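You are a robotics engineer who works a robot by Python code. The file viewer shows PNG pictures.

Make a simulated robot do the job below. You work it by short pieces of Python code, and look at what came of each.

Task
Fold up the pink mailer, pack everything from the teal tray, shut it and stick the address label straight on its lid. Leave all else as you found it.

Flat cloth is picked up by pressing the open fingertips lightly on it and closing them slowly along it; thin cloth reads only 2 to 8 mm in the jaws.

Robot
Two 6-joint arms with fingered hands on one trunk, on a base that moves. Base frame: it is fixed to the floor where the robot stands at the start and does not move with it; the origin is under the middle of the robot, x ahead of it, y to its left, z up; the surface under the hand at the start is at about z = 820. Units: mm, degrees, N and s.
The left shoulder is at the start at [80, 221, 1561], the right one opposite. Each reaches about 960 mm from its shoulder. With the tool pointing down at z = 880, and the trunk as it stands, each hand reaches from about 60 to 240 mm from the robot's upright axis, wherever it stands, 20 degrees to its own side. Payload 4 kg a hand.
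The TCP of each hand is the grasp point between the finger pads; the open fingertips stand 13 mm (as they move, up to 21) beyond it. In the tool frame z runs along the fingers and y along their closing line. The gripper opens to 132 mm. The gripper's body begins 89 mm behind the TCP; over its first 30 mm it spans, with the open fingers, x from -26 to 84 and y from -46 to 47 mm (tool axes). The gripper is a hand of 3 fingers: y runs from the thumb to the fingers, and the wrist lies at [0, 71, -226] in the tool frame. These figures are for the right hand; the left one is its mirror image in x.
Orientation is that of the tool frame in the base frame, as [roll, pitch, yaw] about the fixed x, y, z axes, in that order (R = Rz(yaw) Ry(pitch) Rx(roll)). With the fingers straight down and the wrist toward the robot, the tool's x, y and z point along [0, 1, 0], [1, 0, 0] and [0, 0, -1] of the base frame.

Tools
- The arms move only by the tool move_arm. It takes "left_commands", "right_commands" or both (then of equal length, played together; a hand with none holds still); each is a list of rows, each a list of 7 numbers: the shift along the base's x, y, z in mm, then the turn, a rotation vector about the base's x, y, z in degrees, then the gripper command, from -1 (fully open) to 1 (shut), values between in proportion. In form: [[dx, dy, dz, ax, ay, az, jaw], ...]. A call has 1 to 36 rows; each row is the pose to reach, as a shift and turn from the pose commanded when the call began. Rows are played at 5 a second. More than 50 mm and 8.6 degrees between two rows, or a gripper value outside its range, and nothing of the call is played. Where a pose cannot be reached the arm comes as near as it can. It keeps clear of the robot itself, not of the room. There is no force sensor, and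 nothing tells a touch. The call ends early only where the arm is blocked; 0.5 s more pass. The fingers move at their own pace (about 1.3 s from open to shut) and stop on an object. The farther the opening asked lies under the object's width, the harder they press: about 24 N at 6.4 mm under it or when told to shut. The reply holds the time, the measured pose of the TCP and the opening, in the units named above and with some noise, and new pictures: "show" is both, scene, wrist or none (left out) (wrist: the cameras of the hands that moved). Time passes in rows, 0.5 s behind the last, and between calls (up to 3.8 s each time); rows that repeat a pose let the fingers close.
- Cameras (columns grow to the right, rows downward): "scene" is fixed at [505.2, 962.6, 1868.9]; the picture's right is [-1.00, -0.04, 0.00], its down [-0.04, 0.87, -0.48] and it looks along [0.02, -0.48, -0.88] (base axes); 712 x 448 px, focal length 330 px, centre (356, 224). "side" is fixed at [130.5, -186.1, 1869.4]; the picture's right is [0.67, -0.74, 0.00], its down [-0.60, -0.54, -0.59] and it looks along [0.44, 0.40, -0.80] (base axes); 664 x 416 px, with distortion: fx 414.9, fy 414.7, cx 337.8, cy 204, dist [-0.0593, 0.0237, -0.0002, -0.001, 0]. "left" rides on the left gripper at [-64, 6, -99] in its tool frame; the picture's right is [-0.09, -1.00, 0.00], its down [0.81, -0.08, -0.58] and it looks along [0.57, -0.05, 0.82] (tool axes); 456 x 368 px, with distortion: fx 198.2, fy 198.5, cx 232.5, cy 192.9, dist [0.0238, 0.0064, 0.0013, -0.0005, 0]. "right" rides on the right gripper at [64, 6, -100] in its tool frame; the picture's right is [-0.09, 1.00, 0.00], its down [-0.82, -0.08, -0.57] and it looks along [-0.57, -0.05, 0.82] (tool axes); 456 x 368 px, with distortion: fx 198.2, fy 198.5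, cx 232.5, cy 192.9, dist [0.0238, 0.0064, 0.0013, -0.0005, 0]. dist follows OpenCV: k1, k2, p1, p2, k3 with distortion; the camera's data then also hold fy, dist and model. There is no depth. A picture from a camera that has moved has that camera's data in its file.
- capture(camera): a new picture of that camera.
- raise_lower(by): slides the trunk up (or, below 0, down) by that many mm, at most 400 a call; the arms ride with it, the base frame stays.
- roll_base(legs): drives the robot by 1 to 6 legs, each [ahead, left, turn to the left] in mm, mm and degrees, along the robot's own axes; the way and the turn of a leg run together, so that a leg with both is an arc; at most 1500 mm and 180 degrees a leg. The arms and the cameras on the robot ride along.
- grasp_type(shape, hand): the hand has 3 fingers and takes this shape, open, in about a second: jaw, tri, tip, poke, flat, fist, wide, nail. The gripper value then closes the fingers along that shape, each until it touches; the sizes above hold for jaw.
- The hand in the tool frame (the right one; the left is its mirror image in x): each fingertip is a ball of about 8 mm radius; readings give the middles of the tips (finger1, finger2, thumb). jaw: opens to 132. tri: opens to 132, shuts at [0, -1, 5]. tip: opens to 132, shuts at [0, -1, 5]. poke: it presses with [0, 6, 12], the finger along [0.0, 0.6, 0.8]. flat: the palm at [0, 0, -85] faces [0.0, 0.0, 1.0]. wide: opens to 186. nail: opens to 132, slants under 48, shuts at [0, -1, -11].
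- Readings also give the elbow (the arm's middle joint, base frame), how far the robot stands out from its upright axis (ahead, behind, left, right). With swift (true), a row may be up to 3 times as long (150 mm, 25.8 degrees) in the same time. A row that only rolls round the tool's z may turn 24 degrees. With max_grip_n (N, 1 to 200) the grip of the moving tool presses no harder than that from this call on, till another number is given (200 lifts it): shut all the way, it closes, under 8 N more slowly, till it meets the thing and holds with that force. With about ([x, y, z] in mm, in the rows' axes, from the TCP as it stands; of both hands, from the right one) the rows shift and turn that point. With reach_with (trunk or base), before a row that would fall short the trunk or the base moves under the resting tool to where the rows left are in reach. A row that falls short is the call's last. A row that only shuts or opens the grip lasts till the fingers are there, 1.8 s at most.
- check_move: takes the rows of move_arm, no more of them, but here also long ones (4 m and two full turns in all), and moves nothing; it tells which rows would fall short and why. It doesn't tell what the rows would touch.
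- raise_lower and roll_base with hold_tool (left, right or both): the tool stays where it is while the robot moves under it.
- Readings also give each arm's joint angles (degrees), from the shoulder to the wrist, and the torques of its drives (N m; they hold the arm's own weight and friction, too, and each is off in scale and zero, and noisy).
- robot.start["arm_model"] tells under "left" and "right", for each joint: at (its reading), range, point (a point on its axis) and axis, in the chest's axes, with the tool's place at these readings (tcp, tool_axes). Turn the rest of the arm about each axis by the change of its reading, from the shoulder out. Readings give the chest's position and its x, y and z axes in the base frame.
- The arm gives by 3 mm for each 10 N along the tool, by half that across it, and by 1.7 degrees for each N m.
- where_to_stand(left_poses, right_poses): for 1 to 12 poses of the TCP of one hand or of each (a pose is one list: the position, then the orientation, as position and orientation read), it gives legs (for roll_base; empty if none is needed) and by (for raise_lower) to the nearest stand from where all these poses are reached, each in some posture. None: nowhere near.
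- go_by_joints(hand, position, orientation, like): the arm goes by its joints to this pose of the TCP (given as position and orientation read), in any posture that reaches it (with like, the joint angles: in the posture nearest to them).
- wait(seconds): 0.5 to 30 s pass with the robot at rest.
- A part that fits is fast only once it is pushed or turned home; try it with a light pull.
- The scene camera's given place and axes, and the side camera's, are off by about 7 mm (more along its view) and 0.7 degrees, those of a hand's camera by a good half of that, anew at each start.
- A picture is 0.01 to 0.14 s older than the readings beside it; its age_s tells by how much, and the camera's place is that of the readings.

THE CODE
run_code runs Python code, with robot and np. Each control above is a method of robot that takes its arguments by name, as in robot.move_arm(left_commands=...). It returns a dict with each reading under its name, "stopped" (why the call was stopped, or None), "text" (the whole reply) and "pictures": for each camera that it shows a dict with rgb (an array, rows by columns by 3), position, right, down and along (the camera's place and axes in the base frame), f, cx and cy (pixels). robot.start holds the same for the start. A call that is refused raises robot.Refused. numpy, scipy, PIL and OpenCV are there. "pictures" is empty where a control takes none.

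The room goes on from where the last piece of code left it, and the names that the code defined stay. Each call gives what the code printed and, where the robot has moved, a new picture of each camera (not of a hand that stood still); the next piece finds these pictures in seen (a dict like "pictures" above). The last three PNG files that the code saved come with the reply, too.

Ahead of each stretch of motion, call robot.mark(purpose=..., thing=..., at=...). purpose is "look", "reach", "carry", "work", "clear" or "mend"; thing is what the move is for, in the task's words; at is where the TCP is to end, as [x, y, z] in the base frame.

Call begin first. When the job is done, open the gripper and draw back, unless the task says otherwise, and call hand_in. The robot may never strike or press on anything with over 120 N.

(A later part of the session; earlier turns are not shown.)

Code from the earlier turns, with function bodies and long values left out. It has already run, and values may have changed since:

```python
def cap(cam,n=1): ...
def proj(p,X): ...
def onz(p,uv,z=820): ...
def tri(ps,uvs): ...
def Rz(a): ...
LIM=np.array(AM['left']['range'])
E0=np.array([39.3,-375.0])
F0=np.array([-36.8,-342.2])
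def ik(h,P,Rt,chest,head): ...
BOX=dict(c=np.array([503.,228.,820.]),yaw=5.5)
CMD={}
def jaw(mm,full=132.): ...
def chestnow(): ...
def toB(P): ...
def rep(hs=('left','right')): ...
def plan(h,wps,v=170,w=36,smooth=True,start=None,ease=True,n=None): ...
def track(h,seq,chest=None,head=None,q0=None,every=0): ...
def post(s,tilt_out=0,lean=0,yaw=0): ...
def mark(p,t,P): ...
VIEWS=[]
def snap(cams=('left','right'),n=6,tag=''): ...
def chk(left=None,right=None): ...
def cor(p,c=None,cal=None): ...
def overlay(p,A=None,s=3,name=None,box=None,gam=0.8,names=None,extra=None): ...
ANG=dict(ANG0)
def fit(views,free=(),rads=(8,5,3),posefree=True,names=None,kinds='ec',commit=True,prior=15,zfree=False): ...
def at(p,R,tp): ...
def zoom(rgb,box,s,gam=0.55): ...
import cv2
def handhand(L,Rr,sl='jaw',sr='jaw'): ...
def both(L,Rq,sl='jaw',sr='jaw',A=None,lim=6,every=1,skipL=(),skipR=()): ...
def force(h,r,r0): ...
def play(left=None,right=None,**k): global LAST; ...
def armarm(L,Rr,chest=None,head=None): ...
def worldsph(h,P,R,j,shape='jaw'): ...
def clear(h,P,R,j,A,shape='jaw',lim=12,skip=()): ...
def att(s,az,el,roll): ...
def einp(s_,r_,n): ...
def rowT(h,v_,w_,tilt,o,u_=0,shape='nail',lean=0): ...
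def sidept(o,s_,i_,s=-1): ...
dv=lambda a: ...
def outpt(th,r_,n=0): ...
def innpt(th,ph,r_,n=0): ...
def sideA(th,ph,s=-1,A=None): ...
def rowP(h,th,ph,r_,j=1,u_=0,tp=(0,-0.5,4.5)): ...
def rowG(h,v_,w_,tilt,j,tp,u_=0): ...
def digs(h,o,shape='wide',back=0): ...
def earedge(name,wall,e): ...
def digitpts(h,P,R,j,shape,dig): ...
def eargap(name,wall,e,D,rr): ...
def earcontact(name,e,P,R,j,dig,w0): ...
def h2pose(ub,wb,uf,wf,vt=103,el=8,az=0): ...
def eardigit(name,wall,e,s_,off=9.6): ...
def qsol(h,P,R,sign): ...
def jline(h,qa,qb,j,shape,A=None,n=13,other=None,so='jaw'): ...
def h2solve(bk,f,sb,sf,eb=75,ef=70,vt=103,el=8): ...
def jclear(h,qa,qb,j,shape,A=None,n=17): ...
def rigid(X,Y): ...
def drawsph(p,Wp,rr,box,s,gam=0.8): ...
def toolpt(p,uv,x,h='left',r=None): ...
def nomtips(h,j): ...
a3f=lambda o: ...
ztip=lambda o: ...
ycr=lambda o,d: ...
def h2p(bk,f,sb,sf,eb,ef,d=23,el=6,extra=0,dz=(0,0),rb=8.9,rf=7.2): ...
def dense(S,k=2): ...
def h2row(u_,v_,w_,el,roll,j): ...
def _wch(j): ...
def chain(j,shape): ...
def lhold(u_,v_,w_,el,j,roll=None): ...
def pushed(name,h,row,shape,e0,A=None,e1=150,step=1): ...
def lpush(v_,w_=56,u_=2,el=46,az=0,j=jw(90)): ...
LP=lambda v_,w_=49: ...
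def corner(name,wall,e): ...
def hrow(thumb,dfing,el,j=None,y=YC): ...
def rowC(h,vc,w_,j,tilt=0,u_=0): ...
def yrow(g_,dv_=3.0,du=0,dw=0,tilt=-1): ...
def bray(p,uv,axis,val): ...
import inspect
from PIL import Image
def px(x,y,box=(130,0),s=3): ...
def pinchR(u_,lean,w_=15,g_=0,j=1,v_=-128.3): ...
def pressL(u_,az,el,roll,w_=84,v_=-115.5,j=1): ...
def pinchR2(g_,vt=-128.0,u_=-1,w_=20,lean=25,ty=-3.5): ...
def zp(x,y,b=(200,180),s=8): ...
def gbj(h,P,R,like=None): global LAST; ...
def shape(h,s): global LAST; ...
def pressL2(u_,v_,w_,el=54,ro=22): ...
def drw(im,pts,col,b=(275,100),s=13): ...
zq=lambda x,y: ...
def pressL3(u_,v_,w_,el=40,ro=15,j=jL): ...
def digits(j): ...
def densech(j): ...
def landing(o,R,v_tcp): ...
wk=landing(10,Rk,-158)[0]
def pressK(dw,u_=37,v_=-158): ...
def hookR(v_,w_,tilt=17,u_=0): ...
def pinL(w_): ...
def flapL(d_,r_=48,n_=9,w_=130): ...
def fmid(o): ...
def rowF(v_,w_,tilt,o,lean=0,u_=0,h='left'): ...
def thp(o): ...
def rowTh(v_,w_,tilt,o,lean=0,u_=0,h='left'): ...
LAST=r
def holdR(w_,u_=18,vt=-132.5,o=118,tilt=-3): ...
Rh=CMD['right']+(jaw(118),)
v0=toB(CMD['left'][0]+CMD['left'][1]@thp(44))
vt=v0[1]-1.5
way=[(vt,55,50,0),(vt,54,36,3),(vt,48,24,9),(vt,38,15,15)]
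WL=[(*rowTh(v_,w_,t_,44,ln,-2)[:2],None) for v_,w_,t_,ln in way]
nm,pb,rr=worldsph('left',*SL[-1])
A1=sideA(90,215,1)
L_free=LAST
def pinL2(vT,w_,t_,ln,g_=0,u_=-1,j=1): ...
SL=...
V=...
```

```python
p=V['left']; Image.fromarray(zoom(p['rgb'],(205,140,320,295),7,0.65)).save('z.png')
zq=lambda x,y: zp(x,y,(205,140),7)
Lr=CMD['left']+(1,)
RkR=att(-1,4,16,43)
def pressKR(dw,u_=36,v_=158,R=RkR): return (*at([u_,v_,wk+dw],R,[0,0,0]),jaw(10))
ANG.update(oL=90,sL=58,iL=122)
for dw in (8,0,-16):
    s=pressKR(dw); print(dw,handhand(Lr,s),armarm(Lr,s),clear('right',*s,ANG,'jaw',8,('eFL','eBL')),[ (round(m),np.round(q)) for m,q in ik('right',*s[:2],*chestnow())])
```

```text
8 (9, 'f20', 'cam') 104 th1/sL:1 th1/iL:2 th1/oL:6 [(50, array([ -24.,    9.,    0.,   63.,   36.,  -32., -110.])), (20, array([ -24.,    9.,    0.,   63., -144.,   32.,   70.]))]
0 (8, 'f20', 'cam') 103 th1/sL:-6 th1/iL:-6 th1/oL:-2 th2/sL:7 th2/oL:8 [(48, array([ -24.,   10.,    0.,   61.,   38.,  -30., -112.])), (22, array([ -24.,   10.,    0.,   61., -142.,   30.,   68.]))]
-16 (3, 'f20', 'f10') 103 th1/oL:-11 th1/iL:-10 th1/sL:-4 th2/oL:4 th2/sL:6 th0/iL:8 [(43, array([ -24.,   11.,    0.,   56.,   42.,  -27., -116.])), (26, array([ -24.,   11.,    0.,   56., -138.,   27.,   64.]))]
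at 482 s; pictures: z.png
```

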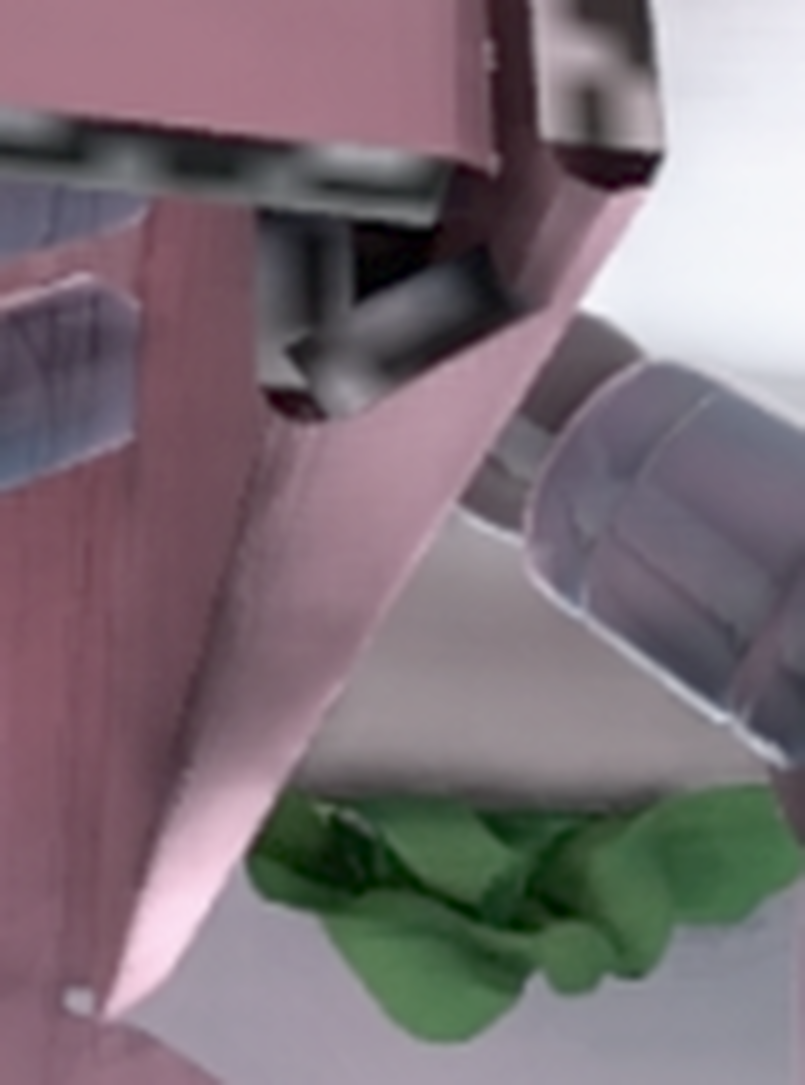

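```python
def pinL3(vt_,w_,g_,t_=0,ty=-11.8): return (*at([-1,vt_,w_],Rz(g_)@post(1,t_,25,90),[0,ty,0.]),1)
print(toB(CMD['left'][0]+CMD['left'][1]@[0,-11.8,0]))
SL=[pinL3(131.5,20,-4,2),pinL3(133,18,-9,1.5),pinL3(133.5,17,-9,1),pinL3(134,17,-2,1),pinL3(134,17,4,1.5),pinL3(133,18,4,1.5),pinL3(131.5,19,0,1)]
print([armarm(s,Rh) for s in SL]); both(SL,None,'jaw','jaw',None,5,skipL=('iL','oL','sL','eFL','eBL','base','table'),skipR=('base','table','oR','sR','iR','eBR','eFR'))
if chk(SL,None):
    mark('work','pink mailer, left inner wall',SL[-1][0])
    r=play(SL,None); rep(); print(force('left',LAST,L_free))
    V=snap(('left',),5); p=V['left']
    Image.fromarray(zoom(p['rgb'],(195,150,310,305),7,0.65)).save('z.png')
```

```text
[ -1.   129.79  22.59]
[111, 122, 122, 108, 97, 96, 102]
hand-hand min (22, 'wrist', 'wrist') row 4 of 7
  left 3 cam/F:4
  left 4 cam/F:3
  left 5 cam/F:4
  left 6 cam/F:5
check: ok
t 484.2 stopped None chest [43.9, 199.8, 1542.5]
left tcpB [ -0.3 117.6  24.9] err [ 0.7 -2.1  5.7] [ 0.  -0.4 -0.2] open 16.3 jaw
   tips tool [[-11.9, 9.6, 3.1], [11.6, 9.7, 4.0], [-0.4, -9.9, -0.2]] 
   tips box [[-9.8, 107.9, 17.2], [11.8, 107.9, 26.4], [-0.8, 127.5, 24.7]]
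   q [-30.8, -1.4, 0.0, 78.4, -45.7, -81.8, -42.7] tau [-0.16, 2.45, -1.31, 1.85, 0.17, -0.43, -0.41]
right tcpB [ 22.5 -74.2  16.2] err [ 2.7 -1.9  9.5] [ 1.1 -0.4 -0.1] open 117.3 jaw
   tips tool [[12.0, 66.1, 5.6], [-12.3, 66.5, 4.5], [0.0, -71.7, 2.7]] 
   tips box [[10.9, -8.2, 8.3], [35.2, -7.9, 9.6], [22.1, -145.9, 15.9]]
   q [-26.5, 18.2, 0.0, 54.6, -36.5, -94.6, -57.2] tau [-4.37, 8.37, 0.02, 1.08, 2.09, 1.5, 0.23]
[  2.6   4.4 -12.2]
at 484 s; pictures: scene, side, z.png
```

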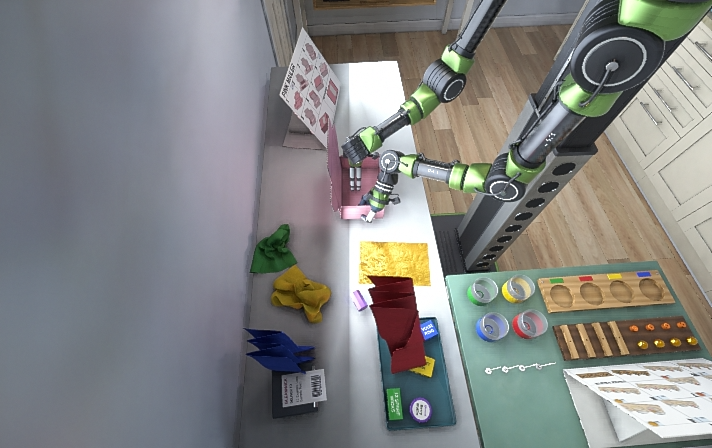

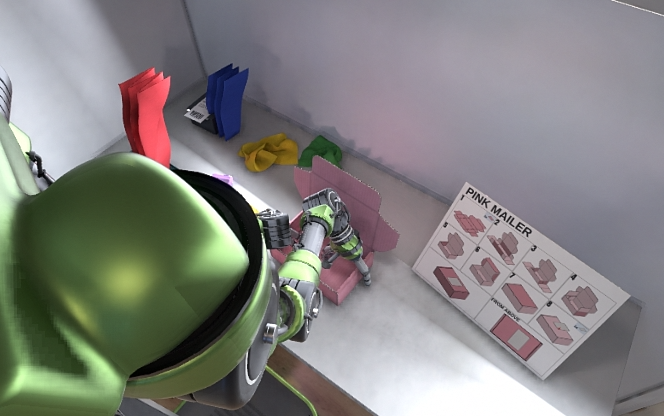

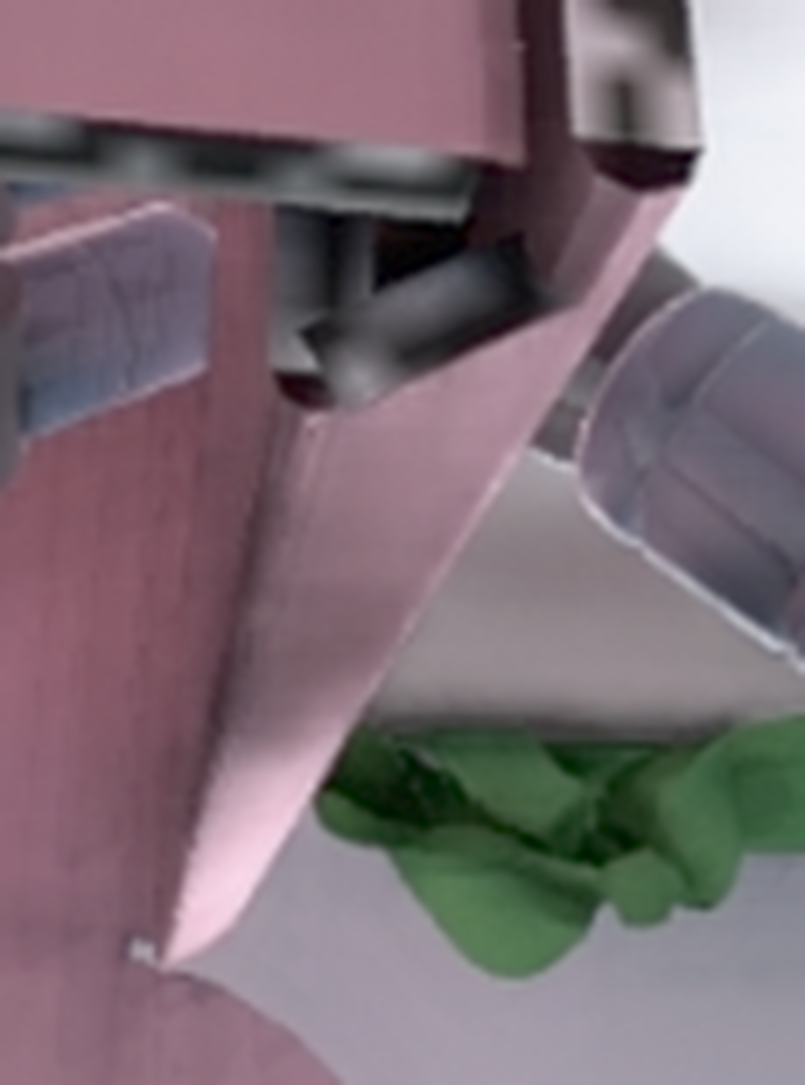

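```python
zq=lambda x,y: zp(x,y,(195,150),7)
print(bray(p,zq(318,408),0,-73.7),bray(p,zq(165,968),0,73.7))
Lr=CMD['left']+(1,)
Pc,Rc=CMD['right']
WR=[(Pc+[0,0,22],Rc,None,110),(*at([18,-72,100],post(-1,6,0,90),[0,0,0]),jaw(108)),(*at([26,-15,122],att(-1,2,52,15),[0,0,0]),jaw(55)),(*at([35,70,116],att(-1,4,24,36),[0,0,0]),jaw(10)),(*at([38,125,110],att(-1,4,17,42),[0,0,0]),jaw(10)),(*pressKR(9,38)[:2],jaw(10),110)]
SR=plan('right',WR,v=180,w=40)
both(None,SR,'jaw','jaw',None,7,skipL=('iL','oL','sL','eFL','eBL','base','table','F')); print([armarm(Lr,s) for s in SR]); track('right',SR); chk(None,SR)
```

```text
[-73.7 116.4  75.8] [ 73.7 115.9  76.4]
hand-hand min (9, 'f20', 'cam') row 15 of 16
  right 0 th0/sR:-10 th0/oR:-8 th1/oR:-7 th0/iR:-5 th1/sR:-3 th1/eBR:-3 f1tip/base:-2 f2tip/base:-2 f1tip/table:-0 f2tip/table:-0 th0/eBR:0 th1/iR:1 f12/base:4 f22/base:4 f12/table:5 f22/table:5 th2/oR:7
  right 1 th1/oR:2 th1/sR:2 th2/oR:7
  right 2 thtip/oR:6
  right 4 thtip/sR:6 thtip/iR:7
  right 14 th1/sL:4 th1/iL:5
  right 15 th1/sL:2 th1/iL:3 th1/oL:7
[104, 119, 150, 173, 185, 185, 183, 181, 177, 172, 168, 164, 157, 129, 112, 106]
right 16 rows, margin 11.4 max step 13.0 end [ -24.    9.   63.   36.  -32. -110.]
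check: ok
at 484 s; pictures: scene, side
```

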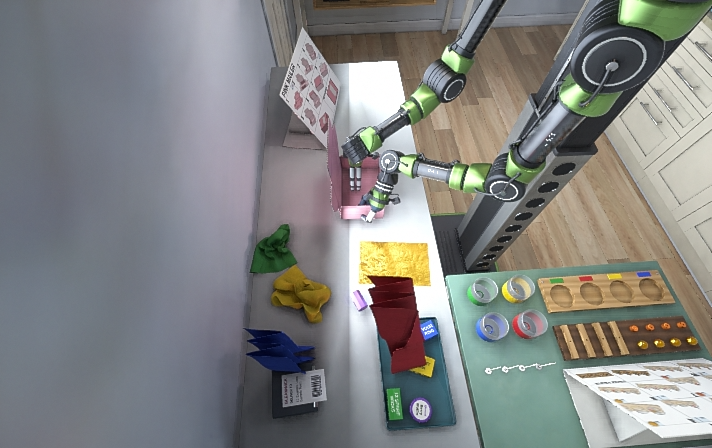

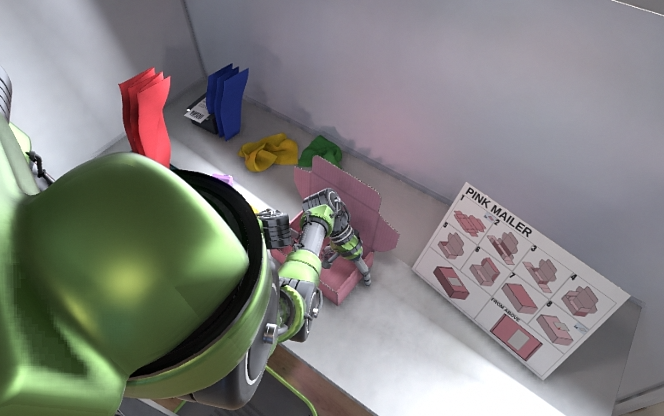

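```python
WR[4]=(*at([38,125,114],att(-1,4,17,42),[0,0,0]),jaw(10)); WR[5]=(*pressKR(12,38,159)[:2],jaw(10),110)
WR[1]=(*at([18,-73,104],post(-1,6,0,90),[0,0,0]),jaw(110))
SR=plan('right',WR,v=180,w=40)
print(min(handhand(Lr,s)[0] for s in SR),min(armarm(Lr,s) for s in SR))
if chk(None,SR):
    mark('reach','pink mailer, top of the left wall',SR[-1][0])
    r=play(None,SR); rep(); R_free=LAST
    V=snap(('left','right'),4); p=V['left']
    Image.fromarray(zoom(p['rgb'],(150,140,330,345),5,0.65)).save('z.png')
```

```text
8 104
check: ok
t 487.9 stopped None chest [45.1, 200.9, 1542.0]
left tcpB [  1.8 117.5  25.7] err [ 2.8 -2.2  6.5] [ 0.  -0.3 -0.3] open 16.3 jaw
   tips tool [[-11.9, 9.6, 3.1], [11.6, 9.7, 4.0], [-0.4, -9.9, -0.2]] 
   tips box [[-7.7, 107.8, 18.0], [13.9, 107.8, 27.2], [1.4, 127.4, 25.5]]
   q [-30.8, -1.5, 0.0, 78.6, -45.7, -81.8, -42.8] tau [-0.57, 2.79, -1.3, 1.4, 0.5, -0.1, -0.43]
right tcpB [ 39.5 158.2 109.7] err [ 1.5 -0.8  0.2] [ 0.1  0.3 -0.5] open 8.9 jaw
   tips tool [[11.7, 12.7, 5.2], [-11.7, 12.0, 5.5], [-0.4, -13.5, 3.5]] 
   tips box [[22.7, 164.9, 109.6], [40.7, 168.0, 124.3], [49.0, 158.2, 99.5]]
   q [-24.0, 7.9, 0.0, 66.1, 34.1, -33.1, -107.1] tau [-0.83, 13.11, 0.45, 7.04, 0.25, 0.5, 0.19]
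at 488 s; pictures: scene, right, side, z.png
```

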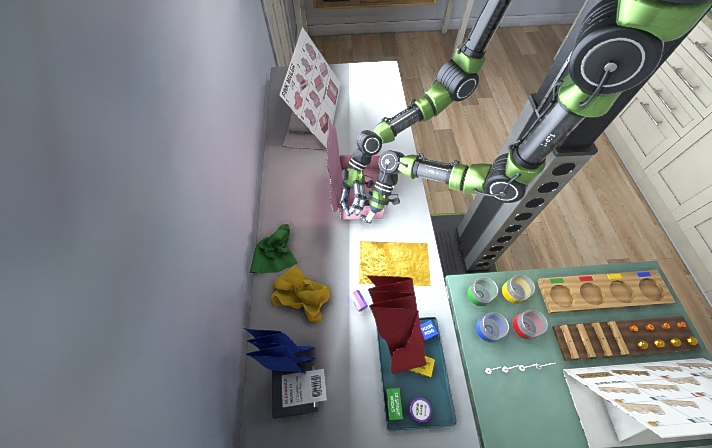

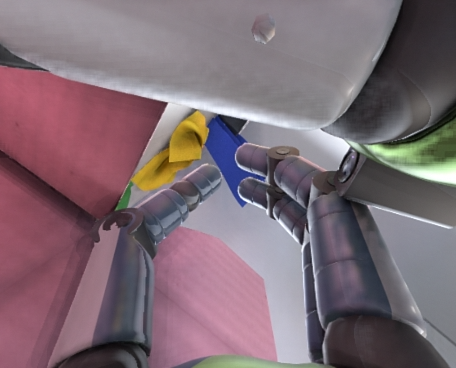

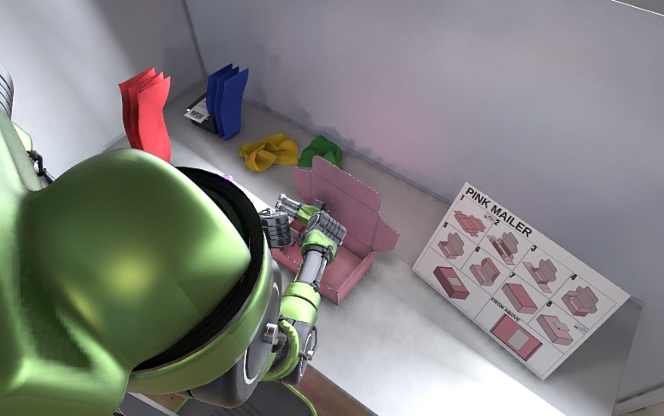

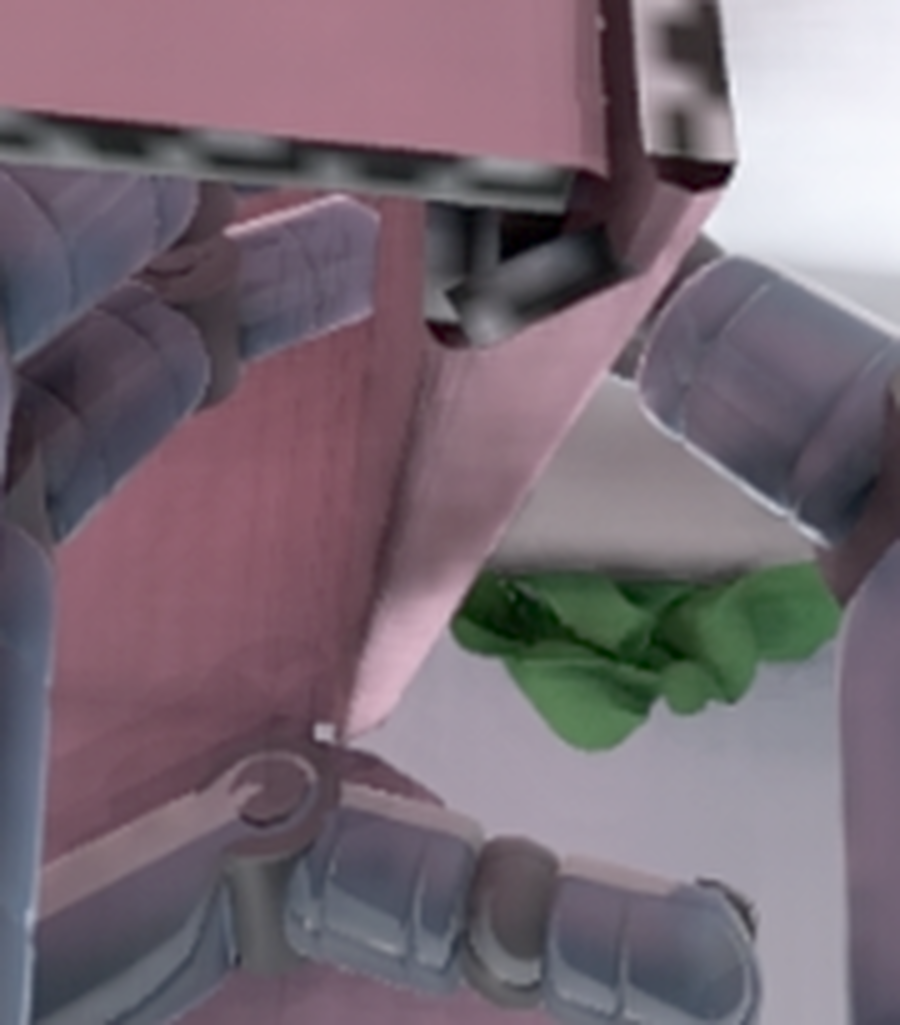

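```python
SR=[pressKR(d_,u_,158) for d_,u_ in ((6,37),(1,36.5),(-4,36),(-9,35),(-13,34),(-16,34))]
print([handhand(Lr,s)[0] for s in SR],[armarm(Lr,s) for s in SR])
if chk(None,SR):
    mark('work','pink mailer, press the left wall\'s top',SR[-1][0])
    r=play(None,SR); rep(); print(force('right',LAST,R_free))
    V=snap(('left',),4); p=V['left']
    Image.fromarray(zoom(p['rgb'],(150,140,330,345),5,0.65)).save('z.png')
```

```text
[9, 9, 9, 7, 4, 3] [104, 104, 103, 102, 101, 101]
check: ok
t 489.7 stopped None chest [41.4, 199.3, 1541.2]
left tcpB [  0.8 120.1  22.7] err [1.8 0.4 3.5] [ 0.  -0.4 -0.2] open 15.5 jaw
   tips tool [[-12.2, 10.8, 3.1], [11.8, 11.3, 4.1], [-0.4, -9.9, -0.2]] 
   tips box [[-8.9, 109.2, 14.9], [13.2, 108.8, 24.3], [0.4, 130.0, 22.5]]
   q [-30.6, -1.1, 0.0, 77.5, -45.9, -81.3, -42.5] tau [-2.4, 2.31, -1.54, 2.86, 0.82, -0.76, -0.67]
right tcpB [ 41.9 155.2  97.1] err [ 7.9 -2.8 15.6] [-1.7 -2.2 -1.5] open 6.7 jaw
   tips tool [[11.7, 12.7, 5.2], [-11.7, 12.0, 5.5], [0.0, -6.5, 2.1]] 
   tips box [[25.3, 162.2, 96.1], [42.7, 165.5, 111.4], [46.5, 155.3, 92.1]]
   q [-24.7, 8.5, 0.0, 63.2, 31.8, -28.8, -106.8] tau [1.24, -6.85, 0.63, -9.47, -3.74, -2.97, -0.8]
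[ -1.6  -5.6 -31.4]
at 490 s; pictures: scene, right, side, z.png
```

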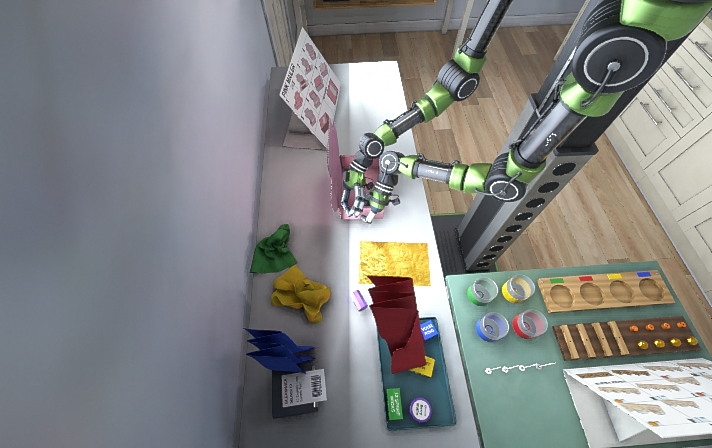

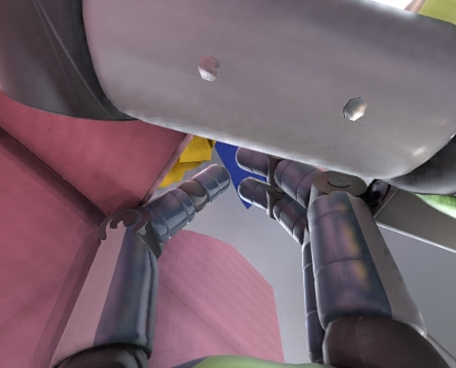

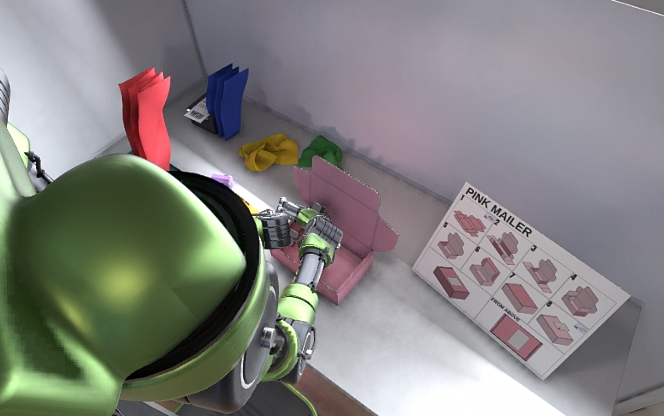

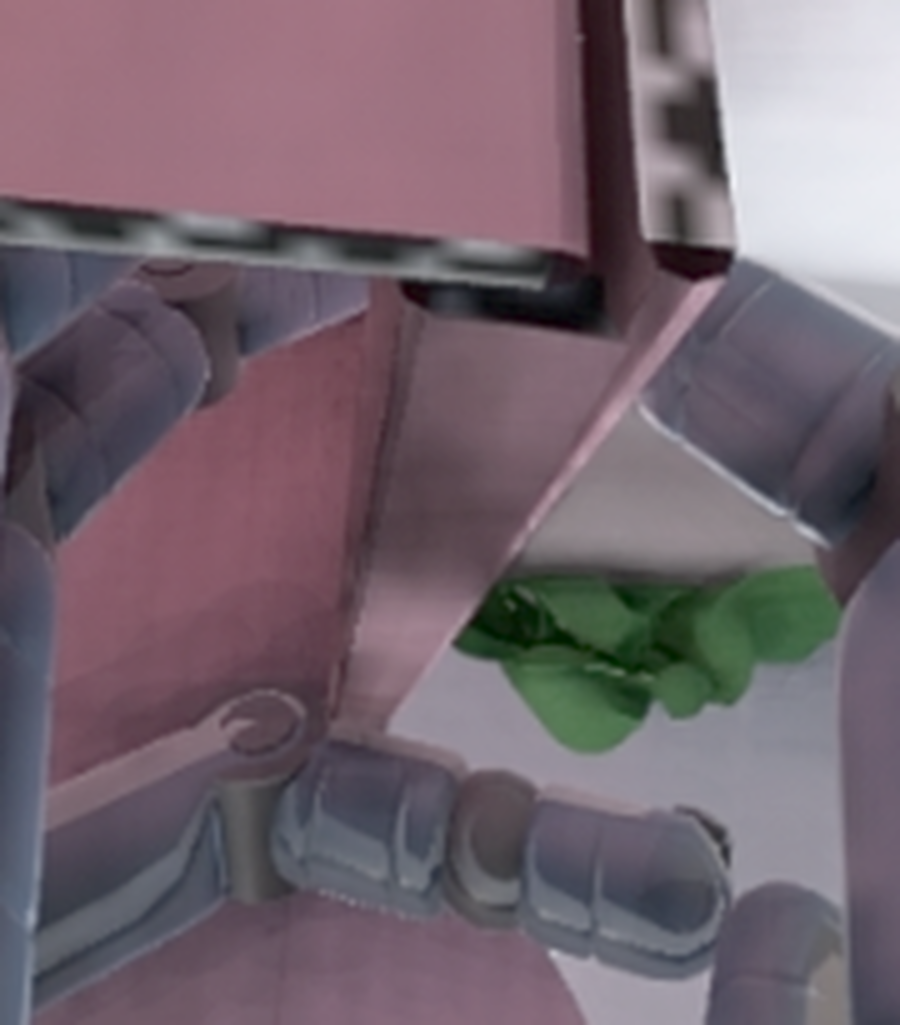

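```python
Pc,Rc=CMD['left']
SR=[pressKR(-7,35,158),pressKR(3,36,158),pressKR(12,38,152)]
SR+=plan('right',[(*at([36,100,116],att(-1,4,20,39),[0,0,0]),jaw(10)),(*at([20,-10,130],att(-1,6,36,22),[0,0,0]),jaw(10))],start=SR[-1],v=170)
dl=Rz(BOX['yaw'])@np.array([0,-1,5.])
SL=[(Pc,Rc,1)]*3+[(Pc+dl*0.5,Rc,1),(Pc+dl,Rc,jaw(22)),(Pc+dl,Rc,jaw(36))]
both(SL,SR,'jaw','jaw',None,5,skipL=('iL','oL','sL','eFL','eBL','base','table','F'),skipR=('iL','oL','sL','eFL','eBL'))
if chk(SL,SR):
    mark('clear','pink mailer, left wall',SR[-1][0])
    r=play(SL,SR); rep()
    V=snap(('left','right','scene','side'),4); ANG.update(oL=90,sL=86,iL=94)
    fit([V['right'],V['scene'],V['side']],free=('F','Bk','lid','dL','dR'),rads=(6,3))
    overlay(V['right'],ANG,2.5,'o.png',None,0.8)
    Image.fromarray(zoom(V['left']['rgb'],(150,120,330,325),4,0.65)).save('z.png')
```

```text
hand-hand min (8, 'body', 'f10') row 0 of 9
check: ok
t 492.9 stopped None chest [49.3, 201.0, 1541.2]
left tcpB [ -0.8 119.4  24.8] err [0.2 0.7 0.6] [-0.   0.2 -0.1] open 36.5 jaw
   tips tool [[-11.8, 26.1, 5.6], [11.9, 25.5, 4.9], [-0.7, -26.7, 3.9]] 
   tips box [[-9.2, 93.1, 15.2], [12.0, 93.9, 25.8], [0.2, 146.0, 20.5]]
   q [-30.9, -1.6, 0.0, 78.8, -45.6, -82.4, -43.0] tau [-1.84, 6.94, -1.44, 6.83, -0.59, -0.06, -0.12]
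right tcpB [ 19.5 -10.6 130. ] err [-0.5 -0.6  0. ] [-0.1  0.2 -0.2] open 9.4 jaw
   tips tool [[11.7, 12.7, 5.2], [-12.6, 13.2, 5.5], [0.6, -15.0, 4.2]] 
   tips box [[4.9, -0.4, 133.0], [27.8, 3.0, 140.4], [23.9, -16.1, 116.1]]
   q [-8.6, -1.1, 0.0, 92.9, 11.3, -73.9, -90.1] tau [-0.93, 9.57, 0.35, 7.48, 0.31, 0.31, 0.18]
fit n [70, 47, 179] med 0.19 c [525.02 233.21 822.  ] yaw 3.45 {'F': 90.3, 'Bk': 86.7, 'lid': -1.9, 'dL': -4.3, 'dR': -0.1}
at 493 s; pictures: scene, right, left, side, o.png, z.png
```

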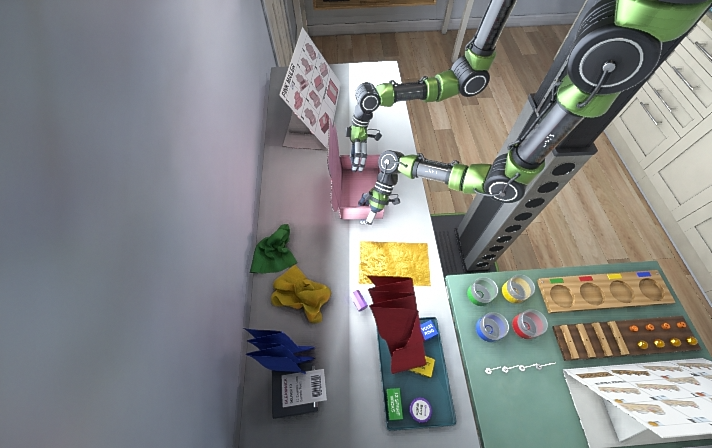

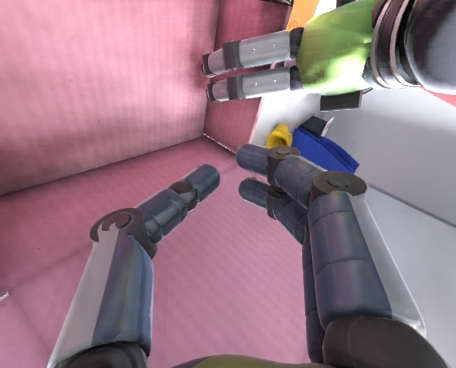

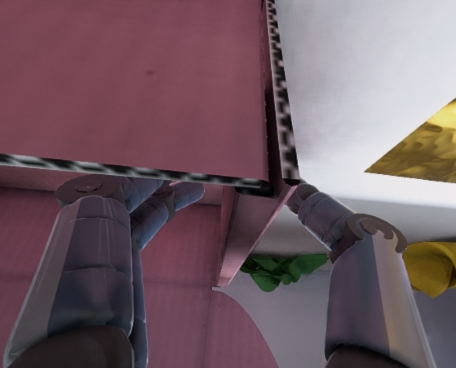

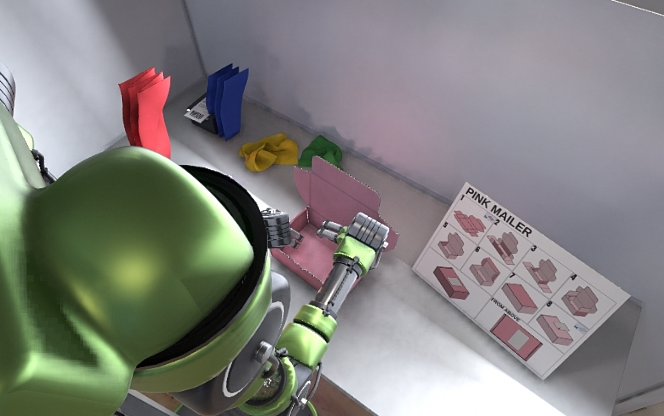

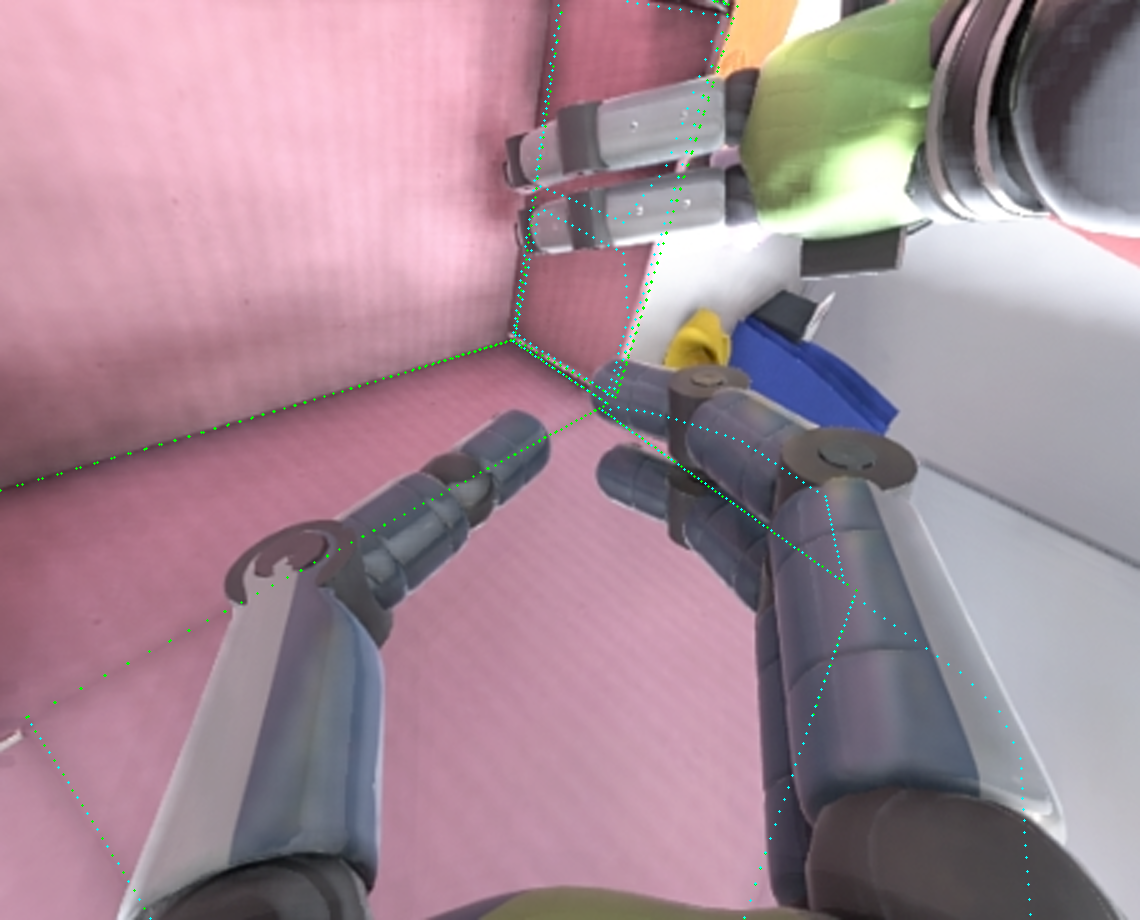

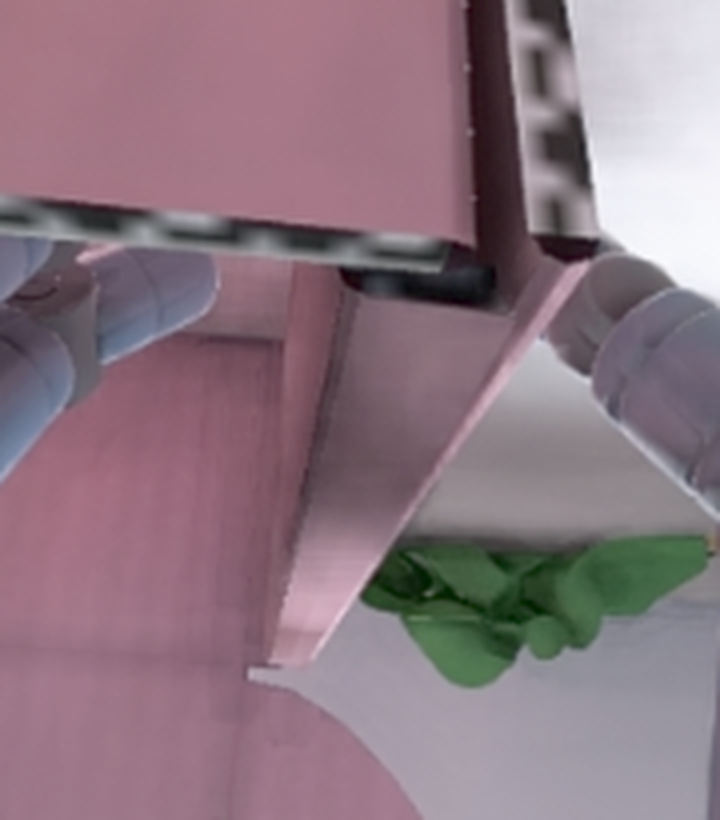

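```python
S_=cap('scene',16); S_['cam']='scene'; D_=cap('side',16); D_['cam']='side'
Image.fromarray(zoom(S_['rgb'],(350,265,470,440),7,0.75)).save('z.png')
Image.fromarray(zoom(D_['rgb'],(100,55,260,200),7,0.8)).save('l.png')
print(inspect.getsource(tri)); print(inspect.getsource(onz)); print(np.linalg.norm(E0),np.linalg.norm(F0),LIM)
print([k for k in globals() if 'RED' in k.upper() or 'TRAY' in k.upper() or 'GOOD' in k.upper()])
```

```text
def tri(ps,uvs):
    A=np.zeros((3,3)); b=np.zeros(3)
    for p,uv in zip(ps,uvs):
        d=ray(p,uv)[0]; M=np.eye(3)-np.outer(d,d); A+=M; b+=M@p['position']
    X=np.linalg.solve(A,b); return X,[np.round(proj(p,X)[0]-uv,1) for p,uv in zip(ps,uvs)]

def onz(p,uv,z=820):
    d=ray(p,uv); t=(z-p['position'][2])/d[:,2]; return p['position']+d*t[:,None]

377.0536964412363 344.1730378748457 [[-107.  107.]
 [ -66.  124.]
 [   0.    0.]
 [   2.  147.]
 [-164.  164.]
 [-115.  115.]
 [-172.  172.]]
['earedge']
at 493 s; pictures: z.png, l.png
```

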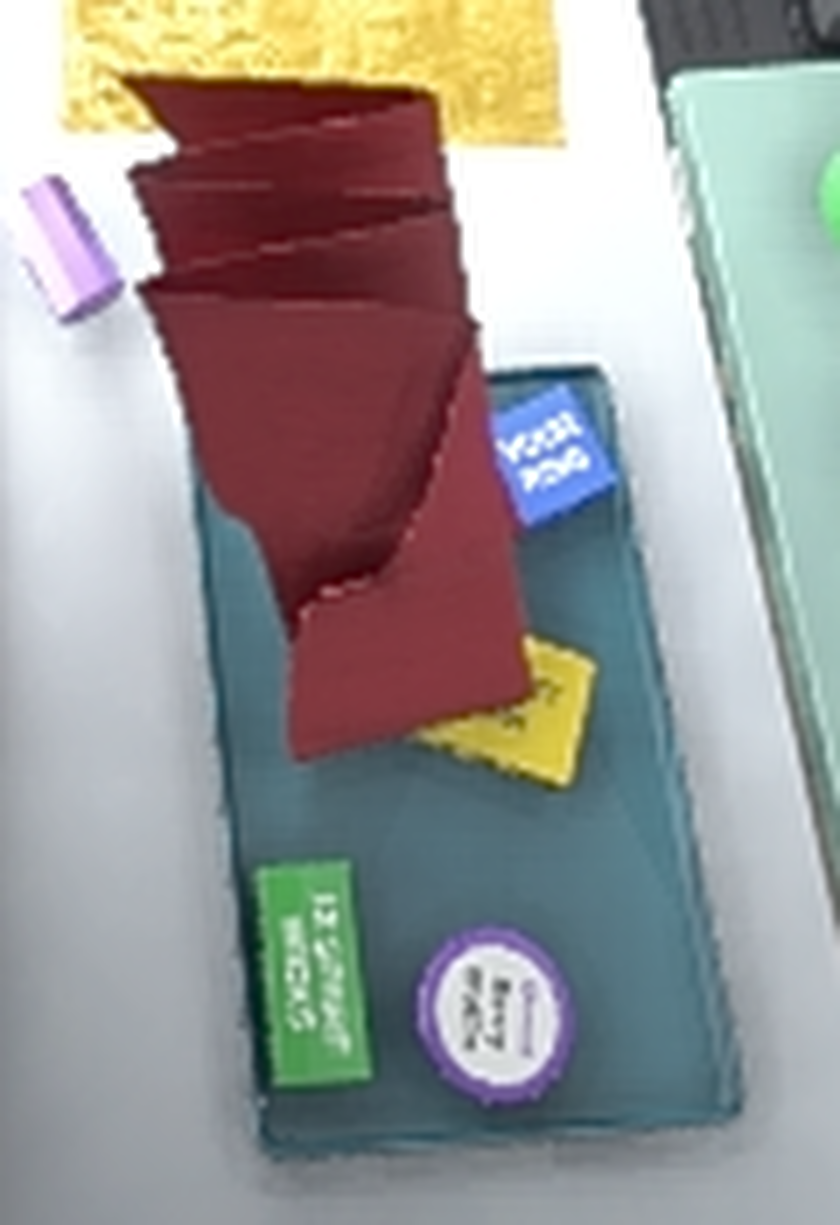

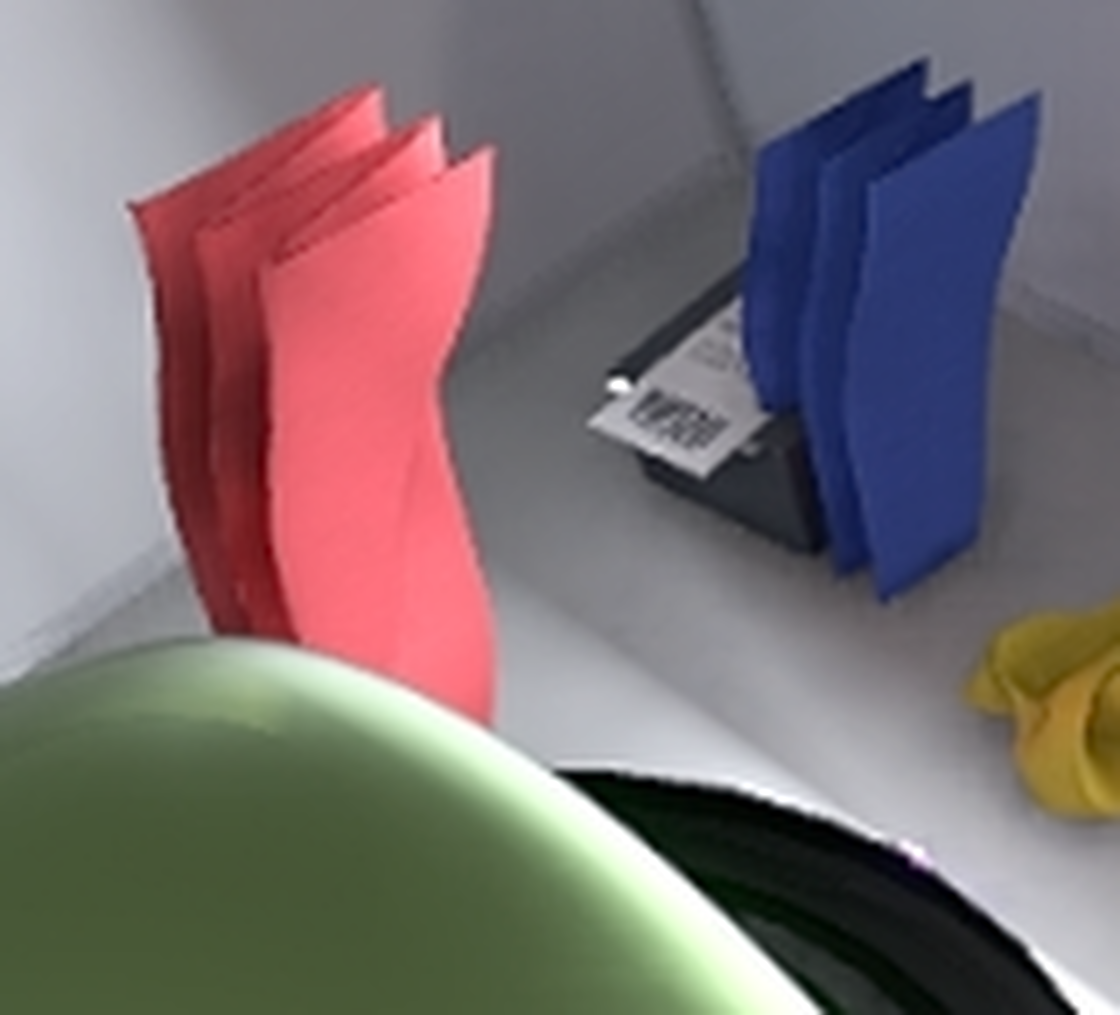

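```python
X=np.array([360,790,850.]); c_=[]
for i,v in enumerate(VIEWS):
    if v['cam'] not in('left','right'): continue
    d=X-v['position']
    if d@v['along']<=0: continue
    uv=proj(v,[X])[0]
    if 10<uv[0]<446 and 10<uv[1]<358 and d@v['along']/np.linalg.norm(d)>0.55:
        x0,y0=int(uv[0]),int(uv[1]); pa=v['rgb'][max(0,y0-40):y0+40,max(0,x0-40):x0+40].astype(int)
        red=((pa[...,0]>1.9*pa[...,1])&(pa[...,0]>70)).mean()
        c_.append((i,round(np.linalg.norm(d)),np.round(uv),round(red,2),np.round(v['position'])))
c_=[c for c in c_ if c[3]>0.04]; c_.sort(key=lambda c:c[1]); 
for c in c_[:16]: print(c)
tiles=[]
for c in c_[:12]:
    v=VIEWS[c[0]]; x0=int(np.clip(c[2][0]-70,0,316)); y0=int(np.clip(c[2][1]-70,0,228)); t=zoom(v['rgb'],(x0,y0,x0+140,y0+140),2.6,0.75).copy(); cv2.putText(t,str(c[0]),(2,18),0,0.7,(0,255,0),2); tiles.append(t)
while len(tiles)%4: tiles.append(np.zeros_like(tiles[0]))
Image.fromarray(np.vstack([np.hstack(tiles[i:i+4]) for i in range(0,len(tiles),4)])).save('z.png')
```

```text
(80, 652, array([342., 278.]), 0.07, array([539., 165., 899.]))
(93, 716, array([333., 282.]), 0.13, array([487.,  88., 908.]))
(95, 716, array([333., 283.]), 0.14, array([487.,  88., 904.]))
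(98, 716, array([332., 284.]), 0.14, array([488.,  87., 903.]))
(102, 716, array([333., 284.]), 0.13, array([488.,  88., 904.]))
(106, 716, array([333., 284.]), 0.13, array([488.,  88., 904.]))
(110, 716, array([333., 284.]), 0.12, array([488.,  88., 904.]))
(114, 716, array([334., 284.]), 0.13, array([488.,  88., 904.]))
(54, 732, array([309., 283.]), 0.23, array([447.,  65., 903.]))
(56, 732, array([308., 283.]), 0.23, array([447.,  65., 903.]))
(60, 732, array([309., 283.]), 0.22, array([447.,  65., 903.]))
(67, 732, array([309., 283.]), 0.2, array([448.,  65., 902.]))
(27, 738, array([430., 244.]), 0.08, array([701., 137., 896.]))
(33, 738, array([428., 243.]), 0.17, array([702., 138., 897.]))
(29, 739, array([430., 244.]), 0.21, array([702., 137., 896.]))
(21, 741, array([328., 260.]), 0.08, array([471.,  58., 897.]))
at 493 s; pictures: z.png
```

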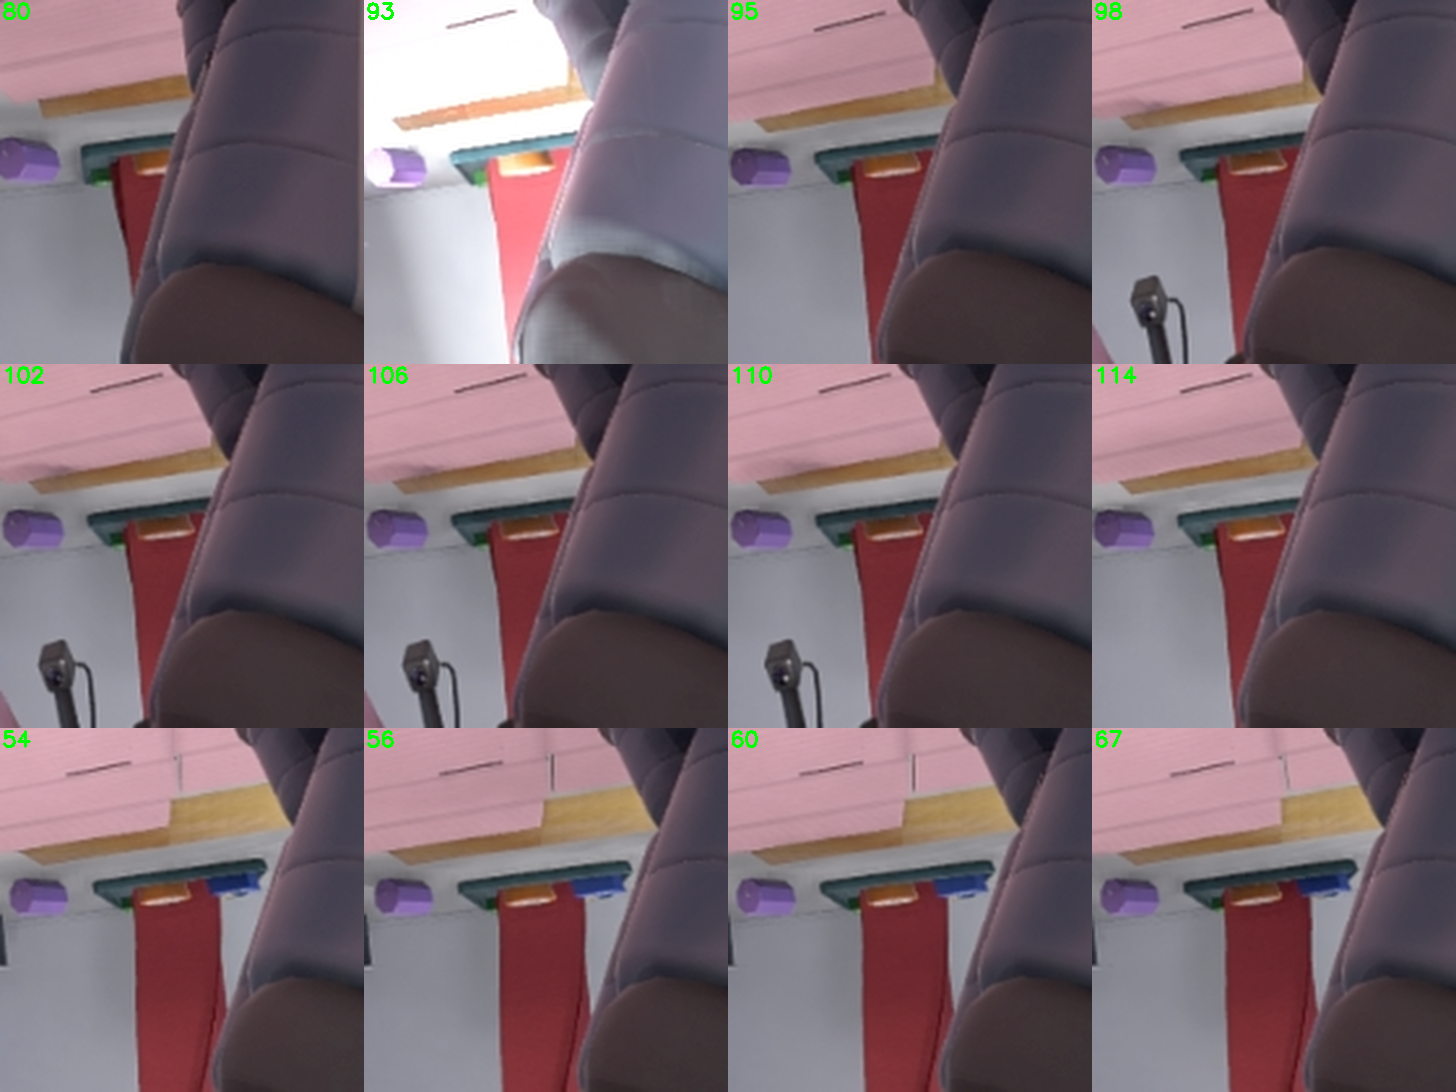

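```python
Sq,Dq=cor(S_),cor(D_)
zs=lambda x,y: np.array(zp(x,y,(350,265),7)); zd=lambda x,y: np.array(zp(x,y,(100,55),7))
REDT=[]
for a_,b_ in [((115,75),(495,145)),((130,172),(440,117)),((137,287),(380,85)),((435,92),(262,268)),((447,205),(197,232)),((478,322),(132,205))]:
    X,e=tri([Sq,Dq],[zs(*a_),zd(*b_)]); REDT.append(X); print(np.round(X),e)
for nm,pts,z in [('red bottom',[(297,762),(533,695)],835),('tray',[(490,372),(605,365),(745,1120),(262,1165),(195,470)],840),('green',[(252,866),(350,858),(373,1080),(275,1087)],848),('purple',[(495,1015),(418,1015),(572,1015),(495,927),(495,1103)],854),('yellow',[(597,660),(570,790),(410,735),(528,632)],842),('blue',[(566,383),(617,487),(528,528)],850)]:
    print(nm,[list(np.round(x)) for x in onz(Sq,[zs(*t) for t in pts],z)])
```

```text
[ 499.  721. 1220.] [array([-0.7, -0.3]), array([-0.6,  0.2])]
[ 494.  751. 1220.] [array([-1. , -0.4]), array([-0.8,  0.3])]
[ 490.  785. 1220.] [array([-0.8, -0.3]), array([-0.6,  0.2])]
[ 404.  723. 1220.] [array([-0.7, -0.2]), array([-0.6,  0.2])]
[ 400.  757. 1220.] [array([-0.1, -0. ]), array([-0.1,  0. ])]
[ 393.  790. 1219.] [array([-0.2, -0. ]), array([-0.1,  0. ])]
red bottom [[408.0, 873.0, 835.0], [310.0, 842.0, 835.0]]
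tray [[323.0, 711.0, 840.0], [272.0, 706.0, 840.0], [238.0, 990.0, 840.0], [423.0, 1014.0, 840.0], [452.0, 759.0, 840.0]]
green [[428.0, 913.0, 848.0], [389.0, 908.0, 848.0], [381.0, 984.0, 848.0], [418.0, 988.0, 848.0]]
purple [[334.0, 960.0, 854.0], [364.0, 961.0, 854.0], [305.0, 958.0, 854.0], [333.0, 930.0, 854.0], [336.0, 989.0, 854.0]]
yellow [[284.0, 828.0, 842.0], [298.0, 878.0, 842.0], [363.0, 861.0, 842.0], [312.0, 819.0, 842.0]]
blue [[291.0, 717.0, 850.0], [272.0, 760.0, 850.0], [311.0, 778.0, 850.0]]
at 493 s; pictures: none, as the robot has not moved
```

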